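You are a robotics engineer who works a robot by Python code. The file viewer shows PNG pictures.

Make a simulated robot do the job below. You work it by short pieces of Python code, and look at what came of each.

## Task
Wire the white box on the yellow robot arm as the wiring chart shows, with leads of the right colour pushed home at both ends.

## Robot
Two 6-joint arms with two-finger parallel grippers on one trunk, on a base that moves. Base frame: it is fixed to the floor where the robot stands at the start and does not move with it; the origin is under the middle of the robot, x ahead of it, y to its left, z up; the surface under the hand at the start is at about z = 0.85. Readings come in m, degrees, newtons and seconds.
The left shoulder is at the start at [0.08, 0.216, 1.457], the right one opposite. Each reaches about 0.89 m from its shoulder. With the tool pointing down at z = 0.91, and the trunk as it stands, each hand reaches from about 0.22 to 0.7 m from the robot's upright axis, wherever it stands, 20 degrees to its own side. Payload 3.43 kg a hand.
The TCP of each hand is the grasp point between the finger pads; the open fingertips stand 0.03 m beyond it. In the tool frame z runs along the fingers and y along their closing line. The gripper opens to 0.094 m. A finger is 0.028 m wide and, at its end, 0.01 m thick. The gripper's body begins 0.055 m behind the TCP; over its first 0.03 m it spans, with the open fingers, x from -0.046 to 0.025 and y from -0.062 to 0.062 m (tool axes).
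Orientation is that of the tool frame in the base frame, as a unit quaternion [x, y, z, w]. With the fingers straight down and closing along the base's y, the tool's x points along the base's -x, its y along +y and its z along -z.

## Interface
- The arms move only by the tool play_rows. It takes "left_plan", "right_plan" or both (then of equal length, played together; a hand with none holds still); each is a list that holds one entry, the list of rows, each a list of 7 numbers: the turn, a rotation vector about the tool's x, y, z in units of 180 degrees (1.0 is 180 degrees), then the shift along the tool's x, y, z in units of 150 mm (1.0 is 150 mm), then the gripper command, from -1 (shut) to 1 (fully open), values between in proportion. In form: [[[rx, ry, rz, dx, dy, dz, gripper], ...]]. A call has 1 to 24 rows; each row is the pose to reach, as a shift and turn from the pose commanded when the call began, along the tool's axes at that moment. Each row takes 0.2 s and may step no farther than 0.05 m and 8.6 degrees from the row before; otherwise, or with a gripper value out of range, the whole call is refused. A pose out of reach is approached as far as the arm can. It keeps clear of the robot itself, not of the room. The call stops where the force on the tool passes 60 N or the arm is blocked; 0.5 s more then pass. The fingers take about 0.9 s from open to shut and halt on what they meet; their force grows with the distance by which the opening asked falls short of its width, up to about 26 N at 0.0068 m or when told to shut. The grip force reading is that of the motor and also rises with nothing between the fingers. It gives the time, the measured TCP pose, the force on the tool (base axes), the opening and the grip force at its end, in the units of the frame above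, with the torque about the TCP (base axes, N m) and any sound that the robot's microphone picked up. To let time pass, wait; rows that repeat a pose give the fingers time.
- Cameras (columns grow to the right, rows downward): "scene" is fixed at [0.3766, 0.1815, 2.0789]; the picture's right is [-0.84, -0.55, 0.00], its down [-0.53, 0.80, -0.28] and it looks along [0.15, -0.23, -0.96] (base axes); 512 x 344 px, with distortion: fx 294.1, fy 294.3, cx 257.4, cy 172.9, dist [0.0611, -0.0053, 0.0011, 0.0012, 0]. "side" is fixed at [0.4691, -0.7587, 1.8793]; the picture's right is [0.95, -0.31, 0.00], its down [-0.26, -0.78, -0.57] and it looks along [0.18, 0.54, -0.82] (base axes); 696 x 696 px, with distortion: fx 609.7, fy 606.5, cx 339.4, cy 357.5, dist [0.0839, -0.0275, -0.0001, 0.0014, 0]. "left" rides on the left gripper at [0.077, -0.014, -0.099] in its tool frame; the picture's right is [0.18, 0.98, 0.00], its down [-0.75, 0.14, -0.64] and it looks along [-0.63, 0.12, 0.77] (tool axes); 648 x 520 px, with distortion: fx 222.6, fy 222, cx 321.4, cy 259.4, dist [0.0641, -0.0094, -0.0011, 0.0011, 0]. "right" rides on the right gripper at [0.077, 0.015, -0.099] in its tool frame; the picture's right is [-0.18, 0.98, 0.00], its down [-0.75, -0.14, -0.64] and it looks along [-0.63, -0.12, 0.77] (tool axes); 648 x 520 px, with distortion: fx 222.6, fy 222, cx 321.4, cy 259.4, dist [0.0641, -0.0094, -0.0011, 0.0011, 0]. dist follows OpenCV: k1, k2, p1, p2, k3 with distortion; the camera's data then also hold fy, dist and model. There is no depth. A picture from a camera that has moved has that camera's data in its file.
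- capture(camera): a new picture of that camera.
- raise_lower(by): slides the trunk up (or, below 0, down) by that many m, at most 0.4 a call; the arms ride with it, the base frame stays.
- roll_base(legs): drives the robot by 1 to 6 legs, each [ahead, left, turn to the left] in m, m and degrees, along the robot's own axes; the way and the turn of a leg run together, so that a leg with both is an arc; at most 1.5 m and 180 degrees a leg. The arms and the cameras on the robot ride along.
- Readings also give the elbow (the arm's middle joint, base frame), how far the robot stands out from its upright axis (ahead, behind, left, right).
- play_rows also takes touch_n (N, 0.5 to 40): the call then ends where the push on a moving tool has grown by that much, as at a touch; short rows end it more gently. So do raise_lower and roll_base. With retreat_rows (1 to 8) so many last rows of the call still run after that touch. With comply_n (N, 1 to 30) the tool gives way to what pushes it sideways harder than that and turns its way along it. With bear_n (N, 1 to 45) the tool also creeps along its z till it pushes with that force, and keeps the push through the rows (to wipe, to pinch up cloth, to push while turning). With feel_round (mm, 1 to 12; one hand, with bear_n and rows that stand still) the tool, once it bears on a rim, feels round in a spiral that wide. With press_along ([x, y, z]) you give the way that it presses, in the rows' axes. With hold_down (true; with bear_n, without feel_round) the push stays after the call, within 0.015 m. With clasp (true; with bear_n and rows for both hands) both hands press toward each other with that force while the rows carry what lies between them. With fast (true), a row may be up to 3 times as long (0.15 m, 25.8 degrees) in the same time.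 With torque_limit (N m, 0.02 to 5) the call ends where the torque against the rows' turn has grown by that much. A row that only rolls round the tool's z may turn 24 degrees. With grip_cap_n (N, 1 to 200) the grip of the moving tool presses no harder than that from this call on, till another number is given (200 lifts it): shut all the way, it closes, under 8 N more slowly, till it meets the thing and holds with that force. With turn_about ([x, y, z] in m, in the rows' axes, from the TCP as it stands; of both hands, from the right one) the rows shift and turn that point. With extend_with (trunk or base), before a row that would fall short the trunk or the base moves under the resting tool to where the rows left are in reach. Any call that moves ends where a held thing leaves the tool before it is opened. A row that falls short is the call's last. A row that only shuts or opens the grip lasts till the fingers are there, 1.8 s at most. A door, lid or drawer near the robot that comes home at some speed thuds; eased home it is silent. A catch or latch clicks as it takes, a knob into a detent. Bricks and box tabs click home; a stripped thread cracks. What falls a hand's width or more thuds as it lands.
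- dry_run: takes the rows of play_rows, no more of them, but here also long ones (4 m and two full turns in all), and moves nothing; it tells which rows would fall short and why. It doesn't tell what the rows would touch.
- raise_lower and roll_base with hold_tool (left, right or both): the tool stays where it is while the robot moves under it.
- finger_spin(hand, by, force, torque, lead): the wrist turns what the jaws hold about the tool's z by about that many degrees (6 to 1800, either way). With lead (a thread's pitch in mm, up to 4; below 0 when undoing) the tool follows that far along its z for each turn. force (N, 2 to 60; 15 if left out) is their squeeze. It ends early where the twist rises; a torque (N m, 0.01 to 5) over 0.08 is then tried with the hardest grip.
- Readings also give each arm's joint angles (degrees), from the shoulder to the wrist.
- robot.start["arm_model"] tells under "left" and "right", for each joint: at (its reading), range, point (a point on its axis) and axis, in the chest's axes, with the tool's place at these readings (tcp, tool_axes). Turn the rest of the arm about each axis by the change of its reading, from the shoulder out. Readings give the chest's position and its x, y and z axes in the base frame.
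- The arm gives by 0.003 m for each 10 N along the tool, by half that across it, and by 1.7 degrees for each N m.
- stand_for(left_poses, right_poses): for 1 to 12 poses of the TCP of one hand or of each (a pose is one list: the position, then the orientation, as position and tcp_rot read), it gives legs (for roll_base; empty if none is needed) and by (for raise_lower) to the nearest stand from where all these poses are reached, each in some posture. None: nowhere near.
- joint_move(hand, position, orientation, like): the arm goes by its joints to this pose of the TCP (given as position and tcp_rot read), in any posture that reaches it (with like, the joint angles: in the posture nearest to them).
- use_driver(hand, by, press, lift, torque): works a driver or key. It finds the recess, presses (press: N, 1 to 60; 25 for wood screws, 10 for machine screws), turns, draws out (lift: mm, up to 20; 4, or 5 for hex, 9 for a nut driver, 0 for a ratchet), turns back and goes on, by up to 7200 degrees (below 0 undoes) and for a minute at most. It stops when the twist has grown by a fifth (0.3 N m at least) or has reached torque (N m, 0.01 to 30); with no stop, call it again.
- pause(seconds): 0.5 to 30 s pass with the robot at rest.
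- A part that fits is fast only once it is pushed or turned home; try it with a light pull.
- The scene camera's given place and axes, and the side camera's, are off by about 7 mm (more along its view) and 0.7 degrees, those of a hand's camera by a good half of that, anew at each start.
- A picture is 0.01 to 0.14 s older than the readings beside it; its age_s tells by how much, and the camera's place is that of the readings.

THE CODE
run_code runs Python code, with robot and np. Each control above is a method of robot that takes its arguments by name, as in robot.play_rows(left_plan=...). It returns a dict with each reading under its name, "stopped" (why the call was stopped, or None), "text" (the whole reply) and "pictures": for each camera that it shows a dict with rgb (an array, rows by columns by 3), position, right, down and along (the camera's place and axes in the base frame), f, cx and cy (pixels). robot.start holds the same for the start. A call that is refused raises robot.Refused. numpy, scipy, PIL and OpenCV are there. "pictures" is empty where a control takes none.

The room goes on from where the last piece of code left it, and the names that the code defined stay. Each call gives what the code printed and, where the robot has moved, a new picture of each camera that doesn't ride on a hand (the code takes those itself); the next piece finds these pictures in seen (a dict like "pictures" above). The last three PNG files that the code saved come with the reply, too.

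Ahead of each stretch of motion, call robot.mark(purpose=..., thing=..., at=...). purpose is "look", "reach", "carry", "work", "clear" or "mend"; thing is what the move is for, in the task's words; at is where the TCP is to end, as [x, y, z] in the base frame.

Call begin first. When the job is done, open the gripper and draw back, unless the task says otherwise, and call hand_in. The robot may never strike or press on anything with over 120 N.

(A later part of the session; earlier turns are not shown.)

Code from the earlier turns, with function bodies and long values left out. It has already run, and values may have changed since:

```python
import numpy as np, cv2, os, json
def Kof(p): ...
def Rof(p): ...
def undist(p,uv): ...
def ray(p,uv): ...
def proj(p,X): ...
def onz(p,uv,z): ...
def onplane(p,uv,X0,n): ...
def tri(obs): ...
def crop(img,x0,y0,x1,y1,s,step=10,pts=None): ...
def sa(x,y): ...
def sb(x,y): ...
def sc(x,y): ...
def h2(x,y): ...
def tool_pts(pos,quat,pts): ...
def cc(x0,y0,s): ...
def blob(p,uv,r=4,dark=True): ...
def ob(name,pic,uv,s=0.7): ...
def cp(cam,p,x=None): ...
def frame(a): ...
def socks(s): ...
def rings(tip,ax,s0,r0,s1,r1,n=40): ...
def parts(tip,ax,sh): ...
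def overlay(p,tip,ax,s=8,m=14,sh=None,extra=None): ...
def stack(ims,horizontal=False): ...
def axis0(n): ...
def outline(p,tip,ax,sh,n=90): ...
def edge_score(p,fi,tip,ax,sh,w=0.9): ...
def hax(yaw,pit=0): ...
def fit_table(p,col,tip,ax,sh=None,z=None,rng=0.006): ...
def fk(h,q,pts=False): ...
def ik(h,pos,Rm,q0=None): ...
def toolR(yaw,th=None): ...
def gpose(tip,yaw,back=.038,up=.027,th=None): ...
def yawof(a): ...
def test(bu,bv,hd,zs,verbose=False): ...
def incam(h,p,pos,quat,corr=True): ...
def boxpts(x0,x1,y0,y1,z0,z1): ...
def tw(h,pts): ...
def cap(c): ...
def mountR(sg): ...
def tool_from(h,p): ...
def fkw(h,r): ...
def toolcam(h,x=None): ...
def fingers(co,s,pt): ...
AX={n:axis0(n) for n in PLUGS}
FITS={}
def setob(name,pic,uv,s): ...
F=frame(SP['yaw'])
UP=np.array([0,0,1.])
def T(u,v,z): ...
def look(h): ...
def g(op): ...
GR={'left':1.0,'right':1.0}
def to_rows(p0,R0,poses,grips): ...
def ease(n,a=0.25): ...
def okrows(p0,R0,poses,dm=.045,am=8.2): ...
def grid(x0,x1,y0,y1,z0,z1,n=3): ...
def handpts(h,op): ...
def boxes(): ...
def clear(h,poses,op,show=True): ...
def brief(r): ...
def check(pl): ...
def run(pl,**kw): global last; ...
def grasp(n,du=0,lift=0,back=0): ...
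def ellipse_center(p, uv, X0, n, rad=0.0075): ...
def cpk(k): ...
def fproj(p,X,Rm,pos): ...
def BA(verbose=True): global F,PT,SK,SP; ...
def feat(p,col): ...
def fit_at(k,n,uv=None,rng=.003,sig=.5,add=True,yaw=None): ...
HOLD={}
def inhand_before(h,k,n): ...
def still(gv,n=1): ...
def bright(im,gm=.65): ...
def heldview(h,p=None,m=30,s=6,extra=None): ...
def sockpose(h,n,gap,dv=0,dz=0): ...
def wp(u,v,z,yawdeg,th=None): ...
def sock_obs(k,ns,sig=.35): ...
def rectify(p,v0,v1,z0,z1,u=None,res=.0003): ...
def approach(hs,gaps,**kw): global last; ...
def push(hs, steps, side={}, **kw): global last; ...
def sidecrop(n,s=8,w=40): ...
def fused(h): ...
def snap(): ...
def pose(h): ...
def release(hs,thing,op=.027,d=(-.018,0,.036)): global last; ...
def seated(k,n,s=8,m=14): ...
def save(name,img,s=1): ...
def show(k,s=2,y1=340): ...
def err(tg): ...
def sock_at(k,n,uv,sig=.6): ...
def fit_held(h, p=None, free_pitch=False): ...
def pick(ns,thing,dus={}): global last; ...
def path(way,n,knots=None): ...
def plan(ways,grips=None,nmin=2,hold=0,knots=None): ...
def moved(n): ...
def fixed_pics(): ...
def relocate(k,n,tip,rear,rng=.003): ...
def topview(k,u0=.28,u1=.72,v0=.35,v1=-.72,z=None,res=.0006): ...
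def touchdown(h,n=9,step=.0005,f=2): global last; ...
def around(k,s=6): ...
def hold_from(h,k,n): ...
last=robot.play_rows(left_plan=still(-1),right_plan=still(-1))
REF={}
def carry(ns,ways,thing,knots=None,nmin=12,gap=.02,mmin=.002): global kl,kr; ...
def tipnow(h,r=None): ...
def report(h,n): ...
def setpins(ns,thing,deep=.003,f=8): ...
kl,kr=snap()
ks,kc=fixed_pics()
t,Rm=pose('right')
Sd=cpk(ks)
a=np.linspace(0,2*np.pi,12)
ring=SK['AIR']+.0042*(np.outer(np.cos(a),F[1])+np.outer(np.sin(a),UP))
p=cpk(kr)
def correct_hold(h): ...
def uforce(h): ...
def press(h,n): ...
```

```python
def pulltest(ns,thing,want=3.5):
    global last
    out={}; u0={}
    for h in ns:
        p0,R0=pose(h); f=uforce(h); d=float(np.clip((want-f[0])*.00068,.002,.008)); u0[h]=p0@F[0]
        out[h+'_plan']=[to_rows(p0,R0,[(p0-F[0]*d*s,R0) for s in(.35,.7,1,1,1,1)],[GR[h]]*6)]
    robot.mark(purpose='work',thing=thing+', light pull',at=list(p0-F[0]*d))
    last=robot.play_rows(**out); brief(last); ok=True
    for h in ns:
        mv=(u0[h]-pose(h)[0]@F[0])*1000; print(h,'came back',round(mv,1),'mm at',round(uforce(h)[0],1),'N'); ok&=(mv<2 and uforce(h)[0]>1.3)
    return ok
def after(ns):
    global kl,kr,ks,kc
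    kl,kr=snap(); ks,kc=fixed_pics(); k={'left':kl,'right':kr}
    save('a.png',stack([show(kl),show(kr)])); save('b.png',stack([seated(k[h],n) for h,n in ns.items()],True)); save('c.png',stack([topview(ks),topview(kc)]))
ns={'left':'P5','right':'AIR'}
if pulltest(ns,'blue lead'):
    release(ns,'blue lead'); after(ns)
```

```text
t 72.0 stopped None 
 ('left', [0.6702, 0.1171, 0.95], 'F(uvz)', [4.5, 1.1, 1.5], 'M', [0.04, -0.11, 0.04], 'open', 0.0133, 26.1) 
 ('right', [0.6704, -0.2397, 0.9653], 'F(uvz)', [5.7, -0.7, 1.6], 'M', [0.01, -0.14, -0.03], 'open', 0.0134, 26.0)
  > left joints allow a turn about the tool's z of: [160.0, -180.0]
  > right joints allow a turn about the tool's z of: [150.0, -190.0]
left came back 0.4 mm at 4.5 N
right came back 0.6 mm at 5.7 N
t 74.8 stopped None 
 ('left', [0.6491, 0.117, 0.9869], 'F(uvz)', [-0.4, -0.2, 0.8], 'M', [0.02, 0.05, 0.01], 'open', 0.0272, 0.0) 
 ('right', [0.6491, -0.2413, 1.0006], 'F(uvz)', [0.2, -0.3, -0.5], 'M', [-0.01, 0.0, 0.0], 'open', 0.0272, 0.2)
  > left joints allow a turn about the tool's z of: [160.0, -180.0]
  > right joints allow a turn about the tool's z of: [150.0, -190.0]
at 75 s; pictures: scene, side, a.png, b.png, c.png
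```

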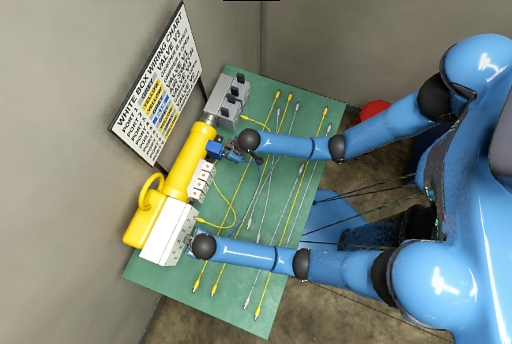

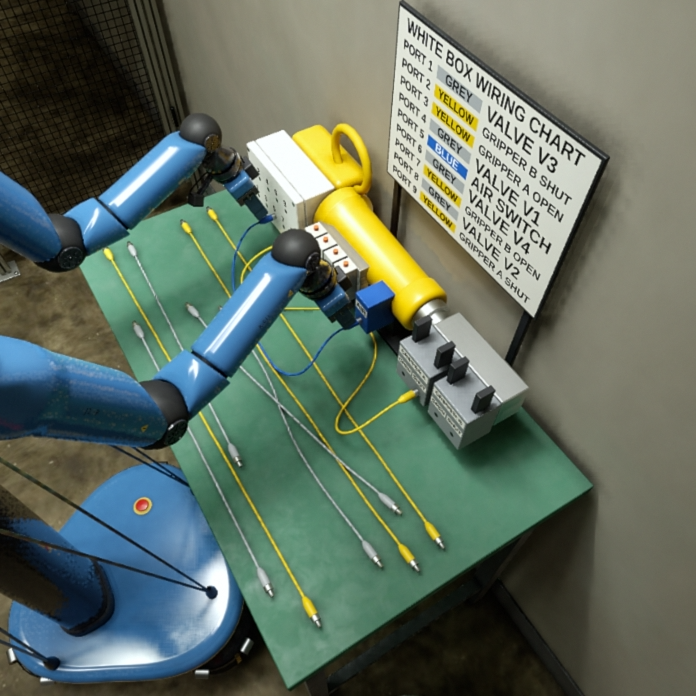

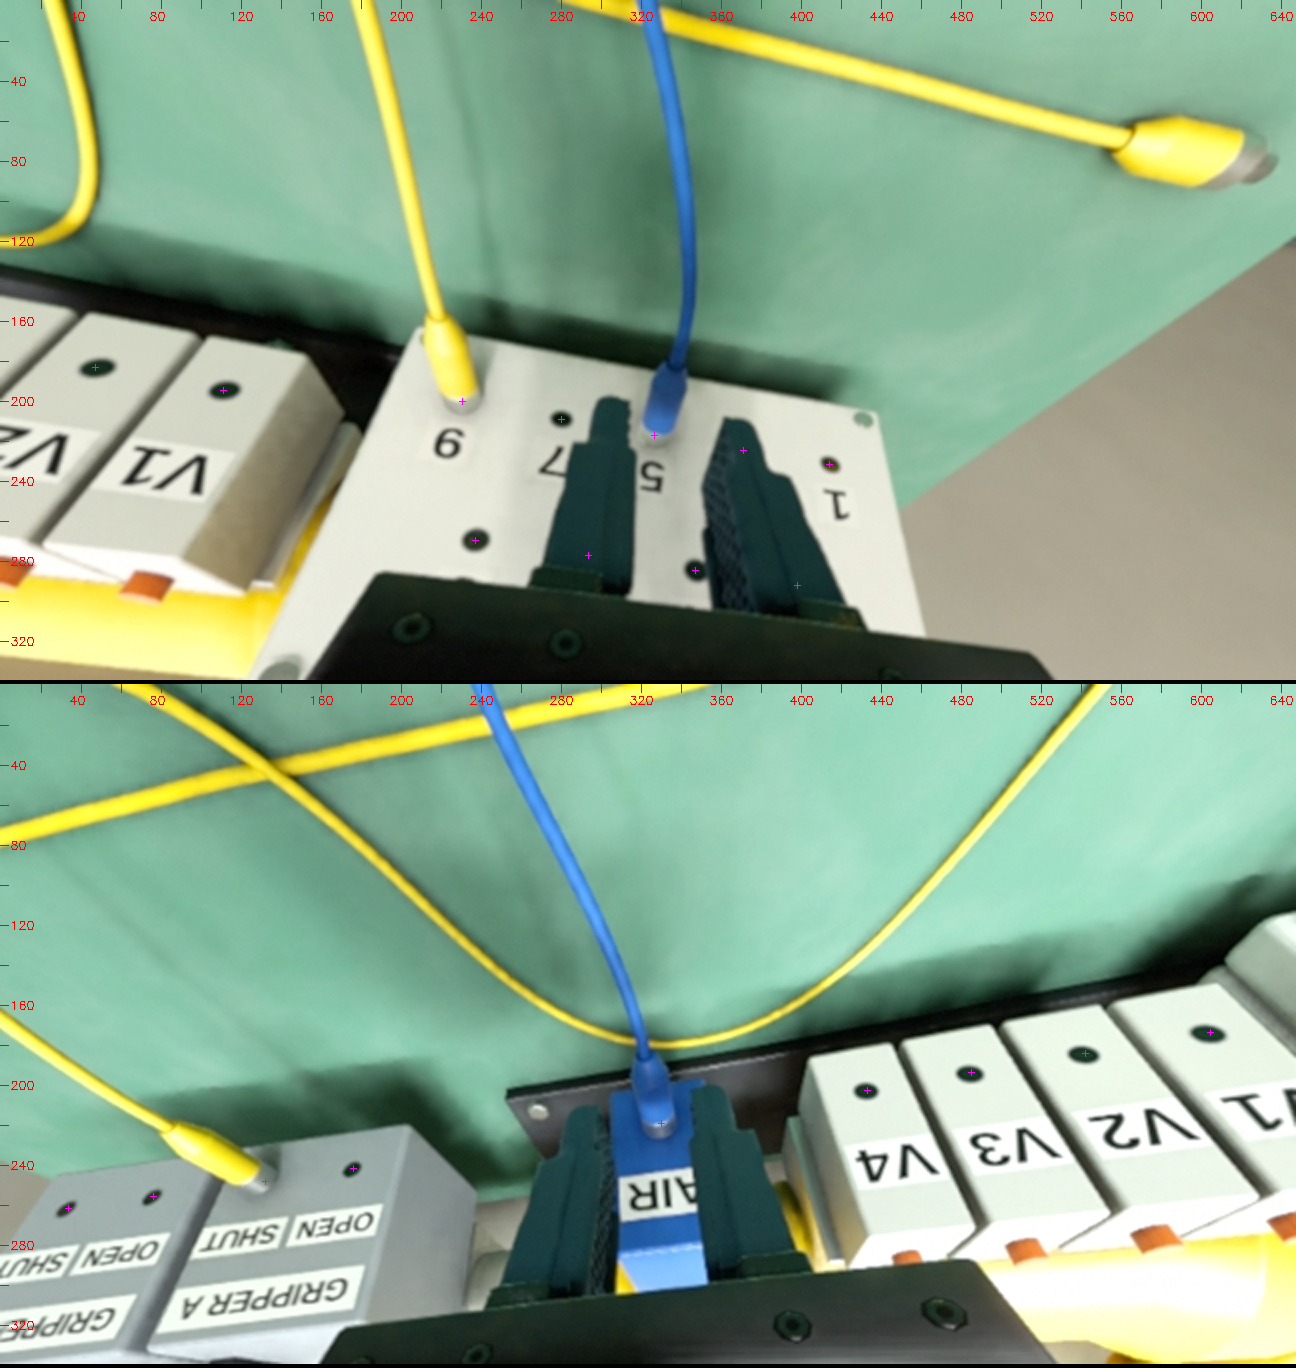

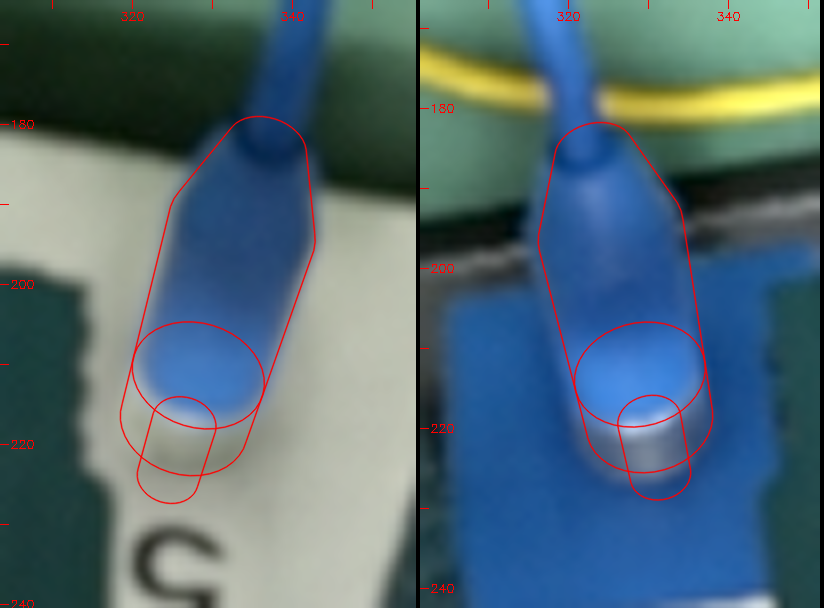

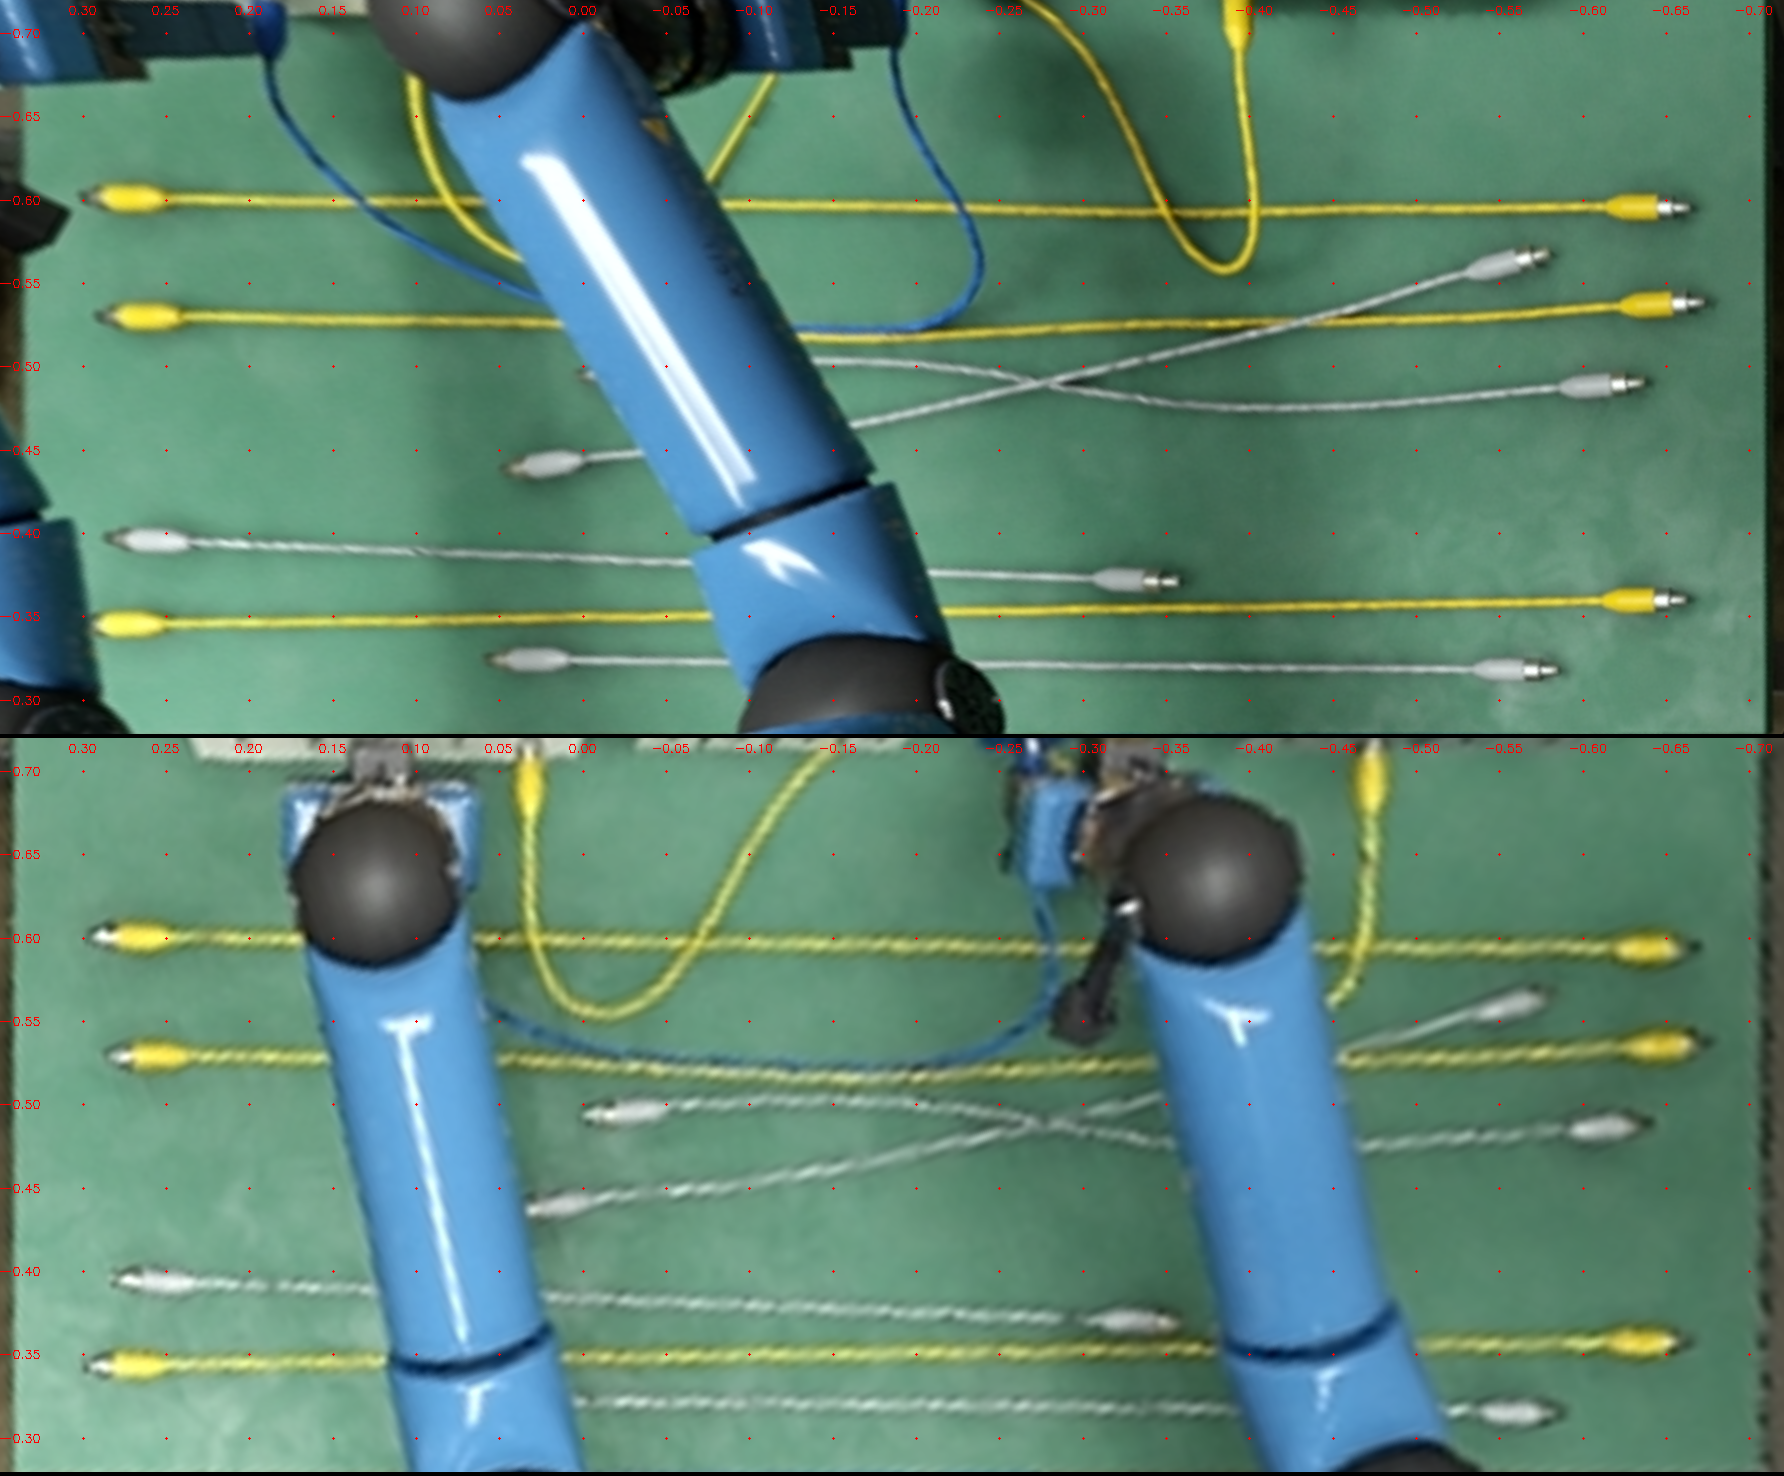

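```python
ZP=.857; BACK=.036; UPG=.0255
def grasp(n,du=0,lift=0,back=0):
    t=PT['t'+n].copy(); t[2]=ZP
    return gpose(t+F[0]*du+UP*lift-AX[n]*back,yawof(AX[n]),BACK,UPG)
def fit_hover(k,n,rng=.0045,keep_yaw=.5):
    p=cpk(k); t,a,s=fit_table(p,n[0],PT['t'+n],AX[n],rng=rng,z=ZP); FITS[k,n]=(t,a,s)
    print(k,n,'d',(F@(t-PT['t'+n])*1000).round(1),'yaw',round(np.degrees(yawof(a)-SP['yaw']),1),'was',round(np.degrees(yawof(AX[n])-SP['yaw']),1),round(s,2))
    q=dict(p); q['rgb']=bright(p['rgb'],.7); return overlay(q,t,a,m=25,s=6)
def reach(ns,ways,thing,op=.028,lift=.012,knots=None,nmin=12,mmin=.002,dus={}):
    global kl,kr
    tg={h:grasp(n,dus.get(h,0),lift) for h,n in ns.items()}
    pl=plan({h:ways[h]+[tg[h]] for h in ns},{h:(g(op if np.isscalar(op) else op[h]),0,.5) for h in ns},knots=knots,nmin=nmin); m=check(pl)
    if m<mmin: print('NOT RUN'); return
    robot.mark(purpose='reach',thing=thing,at=list(list(tg.values())[0][0])); run(pl)
    kl,kr=snap(); err(tg); k={'left':kl,'right':kr}
    save('a.png',stack([show(kl),show(kr)])); save('b.png',stack([fit_hover(k[h],n) for h,n in ns.items()],True))
ims=[sock_obs(kl,['V2','V1','P7','P1','P8','P4']),sock_obs(kr,['BS','BO','AO','V4','V3','V2','V1'])]; BA(False)
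AX['Y2L']=axis0('Y2L'); AX['Y2R']=axis0('Y2R')
reach({'left':'Y2L','right':'Y2R'},{'left':[wp(.618,.19,.985,45),grasp('Y2L',0,.055,.005)],'right':[wp(.615,-.46,1.0,-50),grasp('Y2R',0,.06,.015)]},'yellow lead',nmin=18)
```

```text
L15 V2 dv,dz [0.6 0. ] r 4.3
L15 V1 dv,dz [ 0.4 -0. ] r 4.2
L15 P7 dv,dz [ 0.2 -0.1] r 4.1
L15 P1 dv,dz [ 0.5 -0.2] r 4.1
L15 P8 dv,dz [ 0.2 -0.1] r 4.3
L15 P4 dv,dz [-0.1 -0. ] r 4.1
R15 BS dv,dz [-0.7  0.3] r 4.1
R15 BO dv,dz [-0.7  0.3] r 4.1
R15 AO dv,dz [-0.7  0.4] r 4.1
R15 V4 dv,dz [-0.8  0.5] r 4.3
R15 V3 dv,dz [-0.9  0.5] r 4.3
R15 V2 dv,dz [-1.   0.6] r 4.4
R15 V1 dv,dz [-1.2  0.6] r 4.4
left clear [(('finger', 'plugP5'), 24, 0), (('finger', 'box'), 25, 0), (('cam', 'plugP5'), 31, 17), (('body', 'box'), 44, 8)]
right clear [(('finger', 'plugAIR'), 23, 0), (('finger', 'air'), 25, 0), (('finger', 'plugAS'), 29, 7), (('finger', 'grips'), 37, 5)]
rows 18 dry: every row is in reach
t 78.7 stopped None 
 ('left', [0.6004, 0.2588, 0.8946], 'F(uvz)', [0.2, 0.2, -1.4], 'M', [0.03, 0.02, 0.02], 'open', 0.0272, 0.1) 
 ('right', [0.5944, -0.625, 0.8931], 'F(uvz)', [-0.1, 0.1, -0.5], 'M', [0.01, -0.02, 0.0], 'open', 0.0272, 0.1)
  > left joints allow a turn about the tool's z of: [240.0, -90.0]
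  > right joints allow a turn about the tool's z of: [90.0, -240.0]
left err mm [-0.1  0.3  0.1] deg [-0.03  0.12  0.03]
right err mm [-0.   0.8 -1.7] deg [0.08 0.2  0.03]
L17 Y2L d [-1.2  1.9 -1.8] yaw 90.4 was 89.7 0.25
R17 Y2R d [-1.6 -1.1 -1.8] yaw -91.4 was -90.3 0.2
at 79 s; pictures: scene, side, a.png, b.png
```

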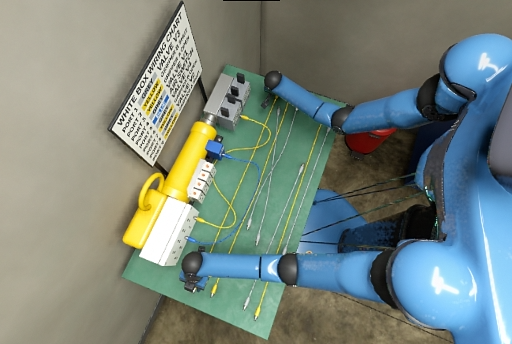

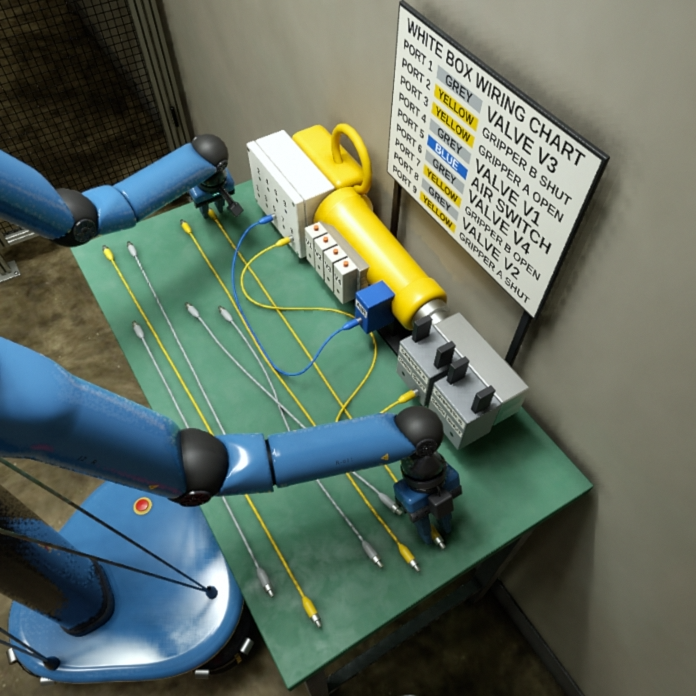

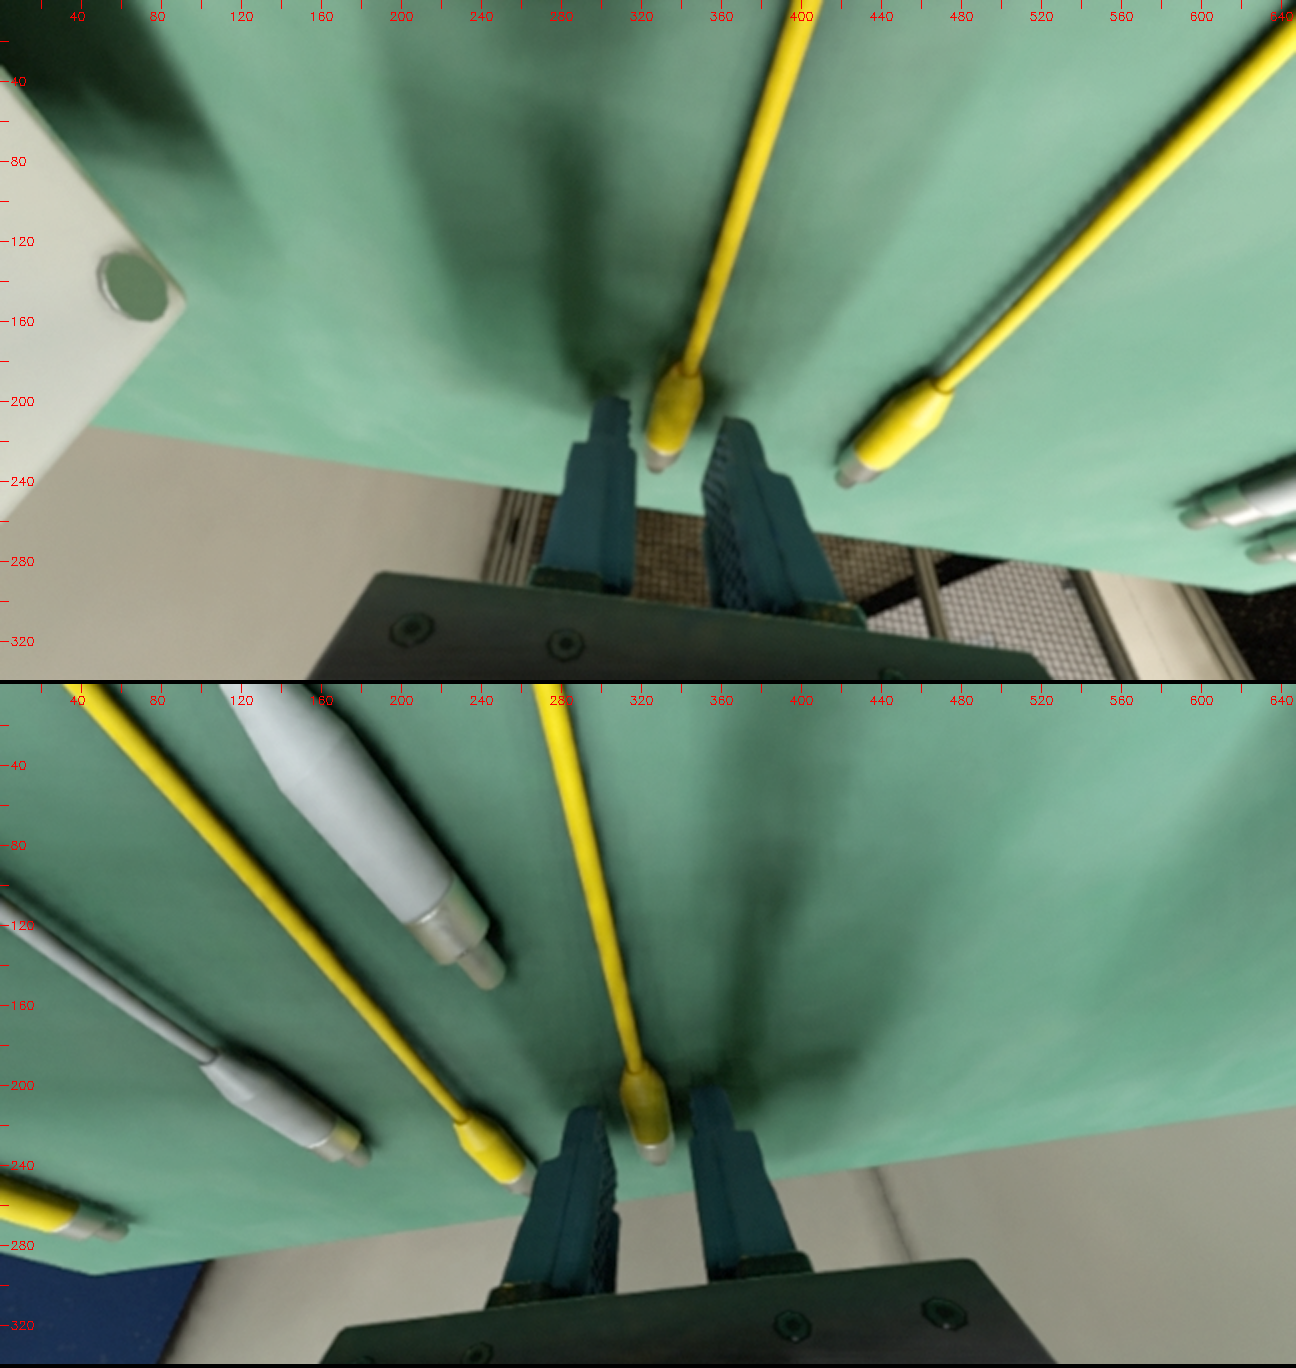

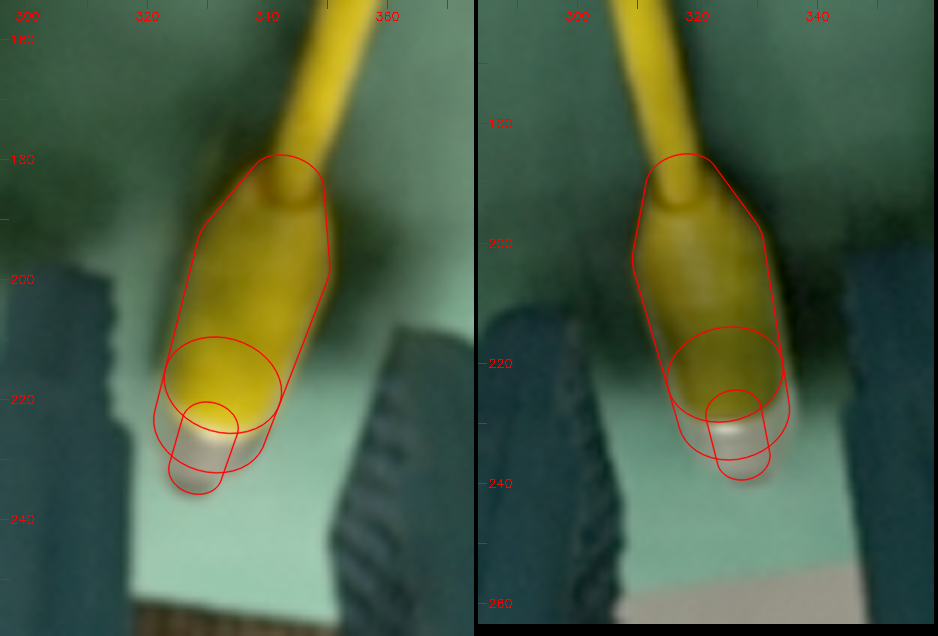

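```python
def upd(k,n,rng=.0045):
    im=fit_hover(k,n,rng); moved(n); PT['t'+n],AX[n]=FITS[k,n][:2]; return im
ims0=[upd(kr,'G1R'),upd(kr,'G2R'),upd(kl,'Y3L')]
def pick(ns,thing,dus={},w=.5):
    global last
    out={}; k={'left':kl,'right':kr}
    for h,n in ns.items():
        t,a,_=FITS[k[h],n]; moved(n); a=w*a+(1-w)*AX[n]; a/=np.linalg.norm(a); PT['t'+n]=t-FITS[k[h],n][1]*.03+a*.03; AX[n]=a
        p0,R0=pose(h); tg=grasp(n,dus.get(h,0),-.0003); ps=[(tg[0]+(p0-tg[0])*np.array([sx,sx,sz]),tg[1]) for sx,sz in[(.4,.7),(0,.35),(0,.12),(0,0),(0,0)]]
        clear(h,ps,(GR[h]+1)*.047); out[h+'_plan']=[to_rows(p0,R0,ps,[GR[h]]*4+[-1])]; GR[h]=-1
    robot.mark(purpose='reach',thing=thing,at=list(tg[0]))
    last=robot.play_rows(**out); brief(last); ims=[]
    for h,n in ns.items():
        t,Rm=pose(h); R0=toolR(0); ah=(PT['t'+n]-t)@AX[n]; bl=max(UPG,.5*(UPG+t[2]-ZP))
        HOLD[h]=(R0.T@np.array([BACK,0,-bl]),R0.T@np.array([1.,0,0]),n[0]); REF[h]=look(h)
        x,m_,s=fit_held(h); print(h,'z',round(t[2],4),'ahead by pose',round(ah*1000,1),'below',round(bl*1000,1),'picture axial',np.round(x[0],1),round(s,2),'free',np.round(fit_held(h,free_pitch=True)[0],1)); ims.append(heldview(h,m=20,s=7))
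    return stack(ims,True)
save('a.png',stack([pick({'left':'Y2L','right':'Y2R'},'yellow lead'),stack(ims0,True)]))
```

```text
R17 G1R d [-2.6 -0.8 -1.6] yaw -77.1 was -75.2 0.27
R17 G2R d [-5.2  2.7 -1.6] yaw -84.9 was -81.2 0.23
L17 Y3L d [-3.9  2.2 -1.6] yaw 91.6 was 91.8 0.28
left clear [(('cam', 'plugP5'), 25, 3), (('body', 'box'), 51, 0), (('cam', 'box'), 60, 0), (('finger', 'box'), 68, 0)]
right clear [(('cam', 'plugAS'), 55, 0), (('body', 'grips'), 55, 0), (('cam', 'grips'), 63, 0), (('body', 'jaws'), 71, 0)]
t 80.7 stopped None 
 ('left', [0.5993, 0.2598, 0.8828], 'F(uvz)', [-0.2, -0.7, 0.7], 'M', [-0.03, 0.02, -0.02], 'open', 0.0137, 26.1) 
 ('right', [0.5928, -0.628, 0.8829], 'F(uvz)', [-0.2, 0.4, 0.7], 'M', [0.02, -0.01, 0.03], 'open', 0.0136, 26.0)
  > left joints allow a turn about the tool's z of: [240.0, -90.0]
  > right joints allow a turn about the tool's z of: [90.0, -240.0]
left z 0.8826 ahead by pose 36.1 below 25.5 picture axial -1.8 0.2 free [-2.2 -0.5]
right z 0.8832 ahead by pose 35.9 below 25.8 picture axial -0.8 0.17 free [-0.4  2. ]
at 81 s; pictures: scene, side, a.png
```

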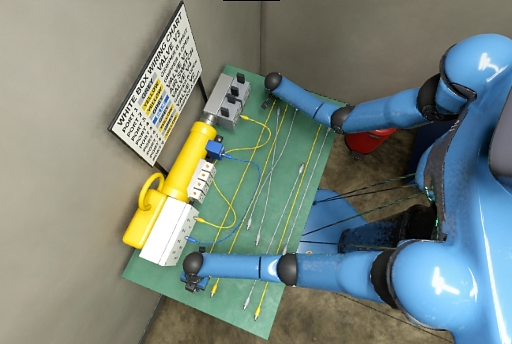

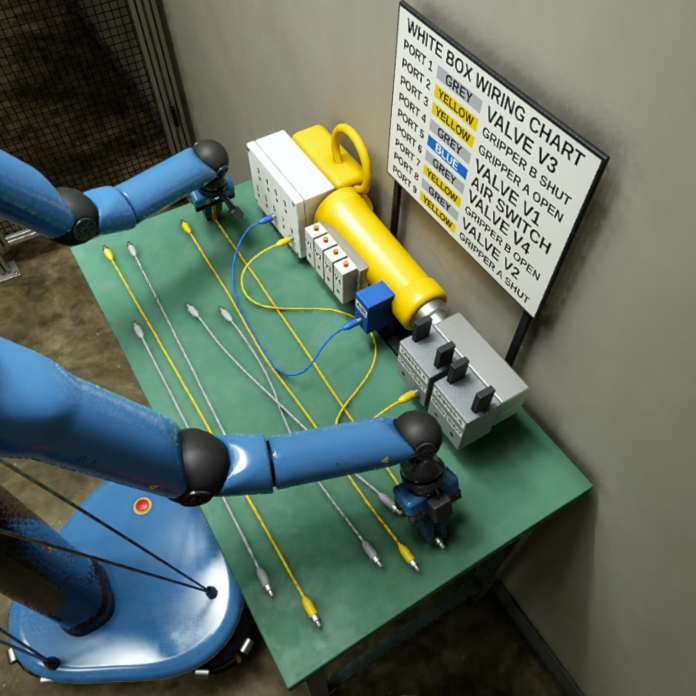

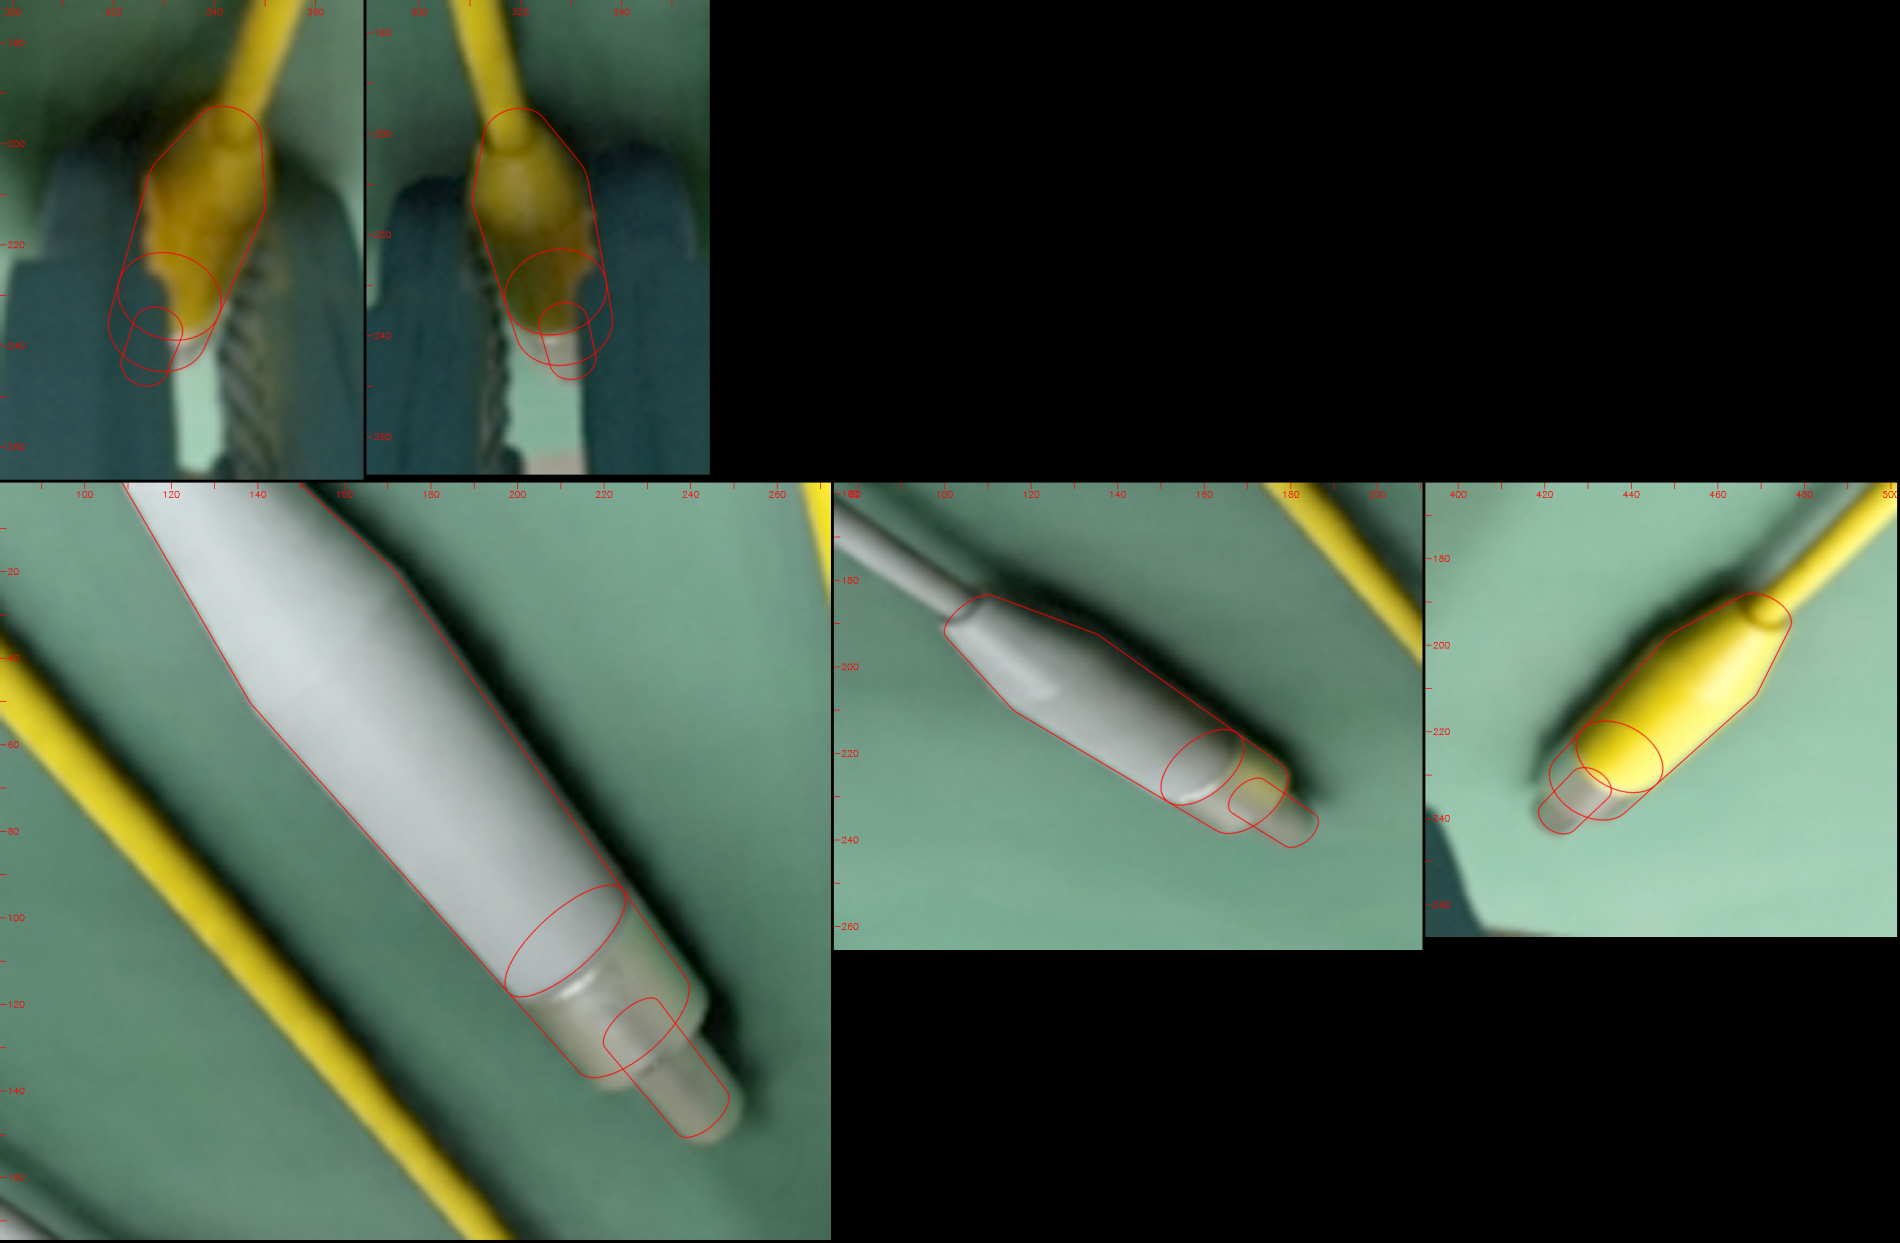

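```python
def adjust(h,ax_mm,share=.7):
    tt,aa,c=HOLD[h]; HOLD[h]=(tt+toolR(0).T@np.array([ax_mm*share,0,ax_mm*(1-share)*.6])*.001,aa,c)
adjust('left',-1.8); adjust('right',-.6)
carry({'left':'P7','right':'BO'},{'left':[wp(.598,.247,.912,88),wp(.595,.155,.98,42),wp(.618,.085,.982,6)],'right':[wp(.594,-.617,.91,-88),wp(.598,-.555,.95,-48),wp(.62,-.497,.97,-10)]},'yellow lead',knots=[.14,.52,.84,1],nmin=20)
```

```text
left clear [(('finger', 'plugP5'), 15, 18), (('finger', 'plugP9'), 16, 19), (('cam', 'plugP5'), 27, 0), (('finger', 'box'), 31, 19)]
right clear [(('finger', 'grips'), 31, 19), (('finger', 'plugAS'), 32, 19), (('body', 'grips'), 53, 19), (('cam', 'plugAS'), 55, 1)]
rows 20 dry: every row is in reach
t 85.8 stopped None 
 ('left', [0.642, 0.0764, 0.952], 'F(uvz)', [0.5, -0.0, 0.0], 'M', [0.01, 0.02, -0.02], 'open', 0.0137, 25.8) 
 ('right', [0.6419, -0.4865, 0.9668], 'F(uvz)', [0.1, -0.1, 0.0], 'M', [-0.04, 0.02, 0.01], 'open', 0.0135, 26.4)
  > left joints allow a turn about the tool's z of: [160.0, -170.0]
  > right joints allow a turn about the tool's z of: [180.0, -160.0]
left err mm [-0.9  0.5  0.1] deg [ 0.09  0.15 -0.23]
right err mm [ 0.4 -0.1 -0.3] deg [0.36 0.17 0.24]
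left slip [1.8 0. ] [1. 5.]
right slip [0.6 0. ] [0.6 2. ]
at 86 s; pictures: scene, side, a.png, b.png
```

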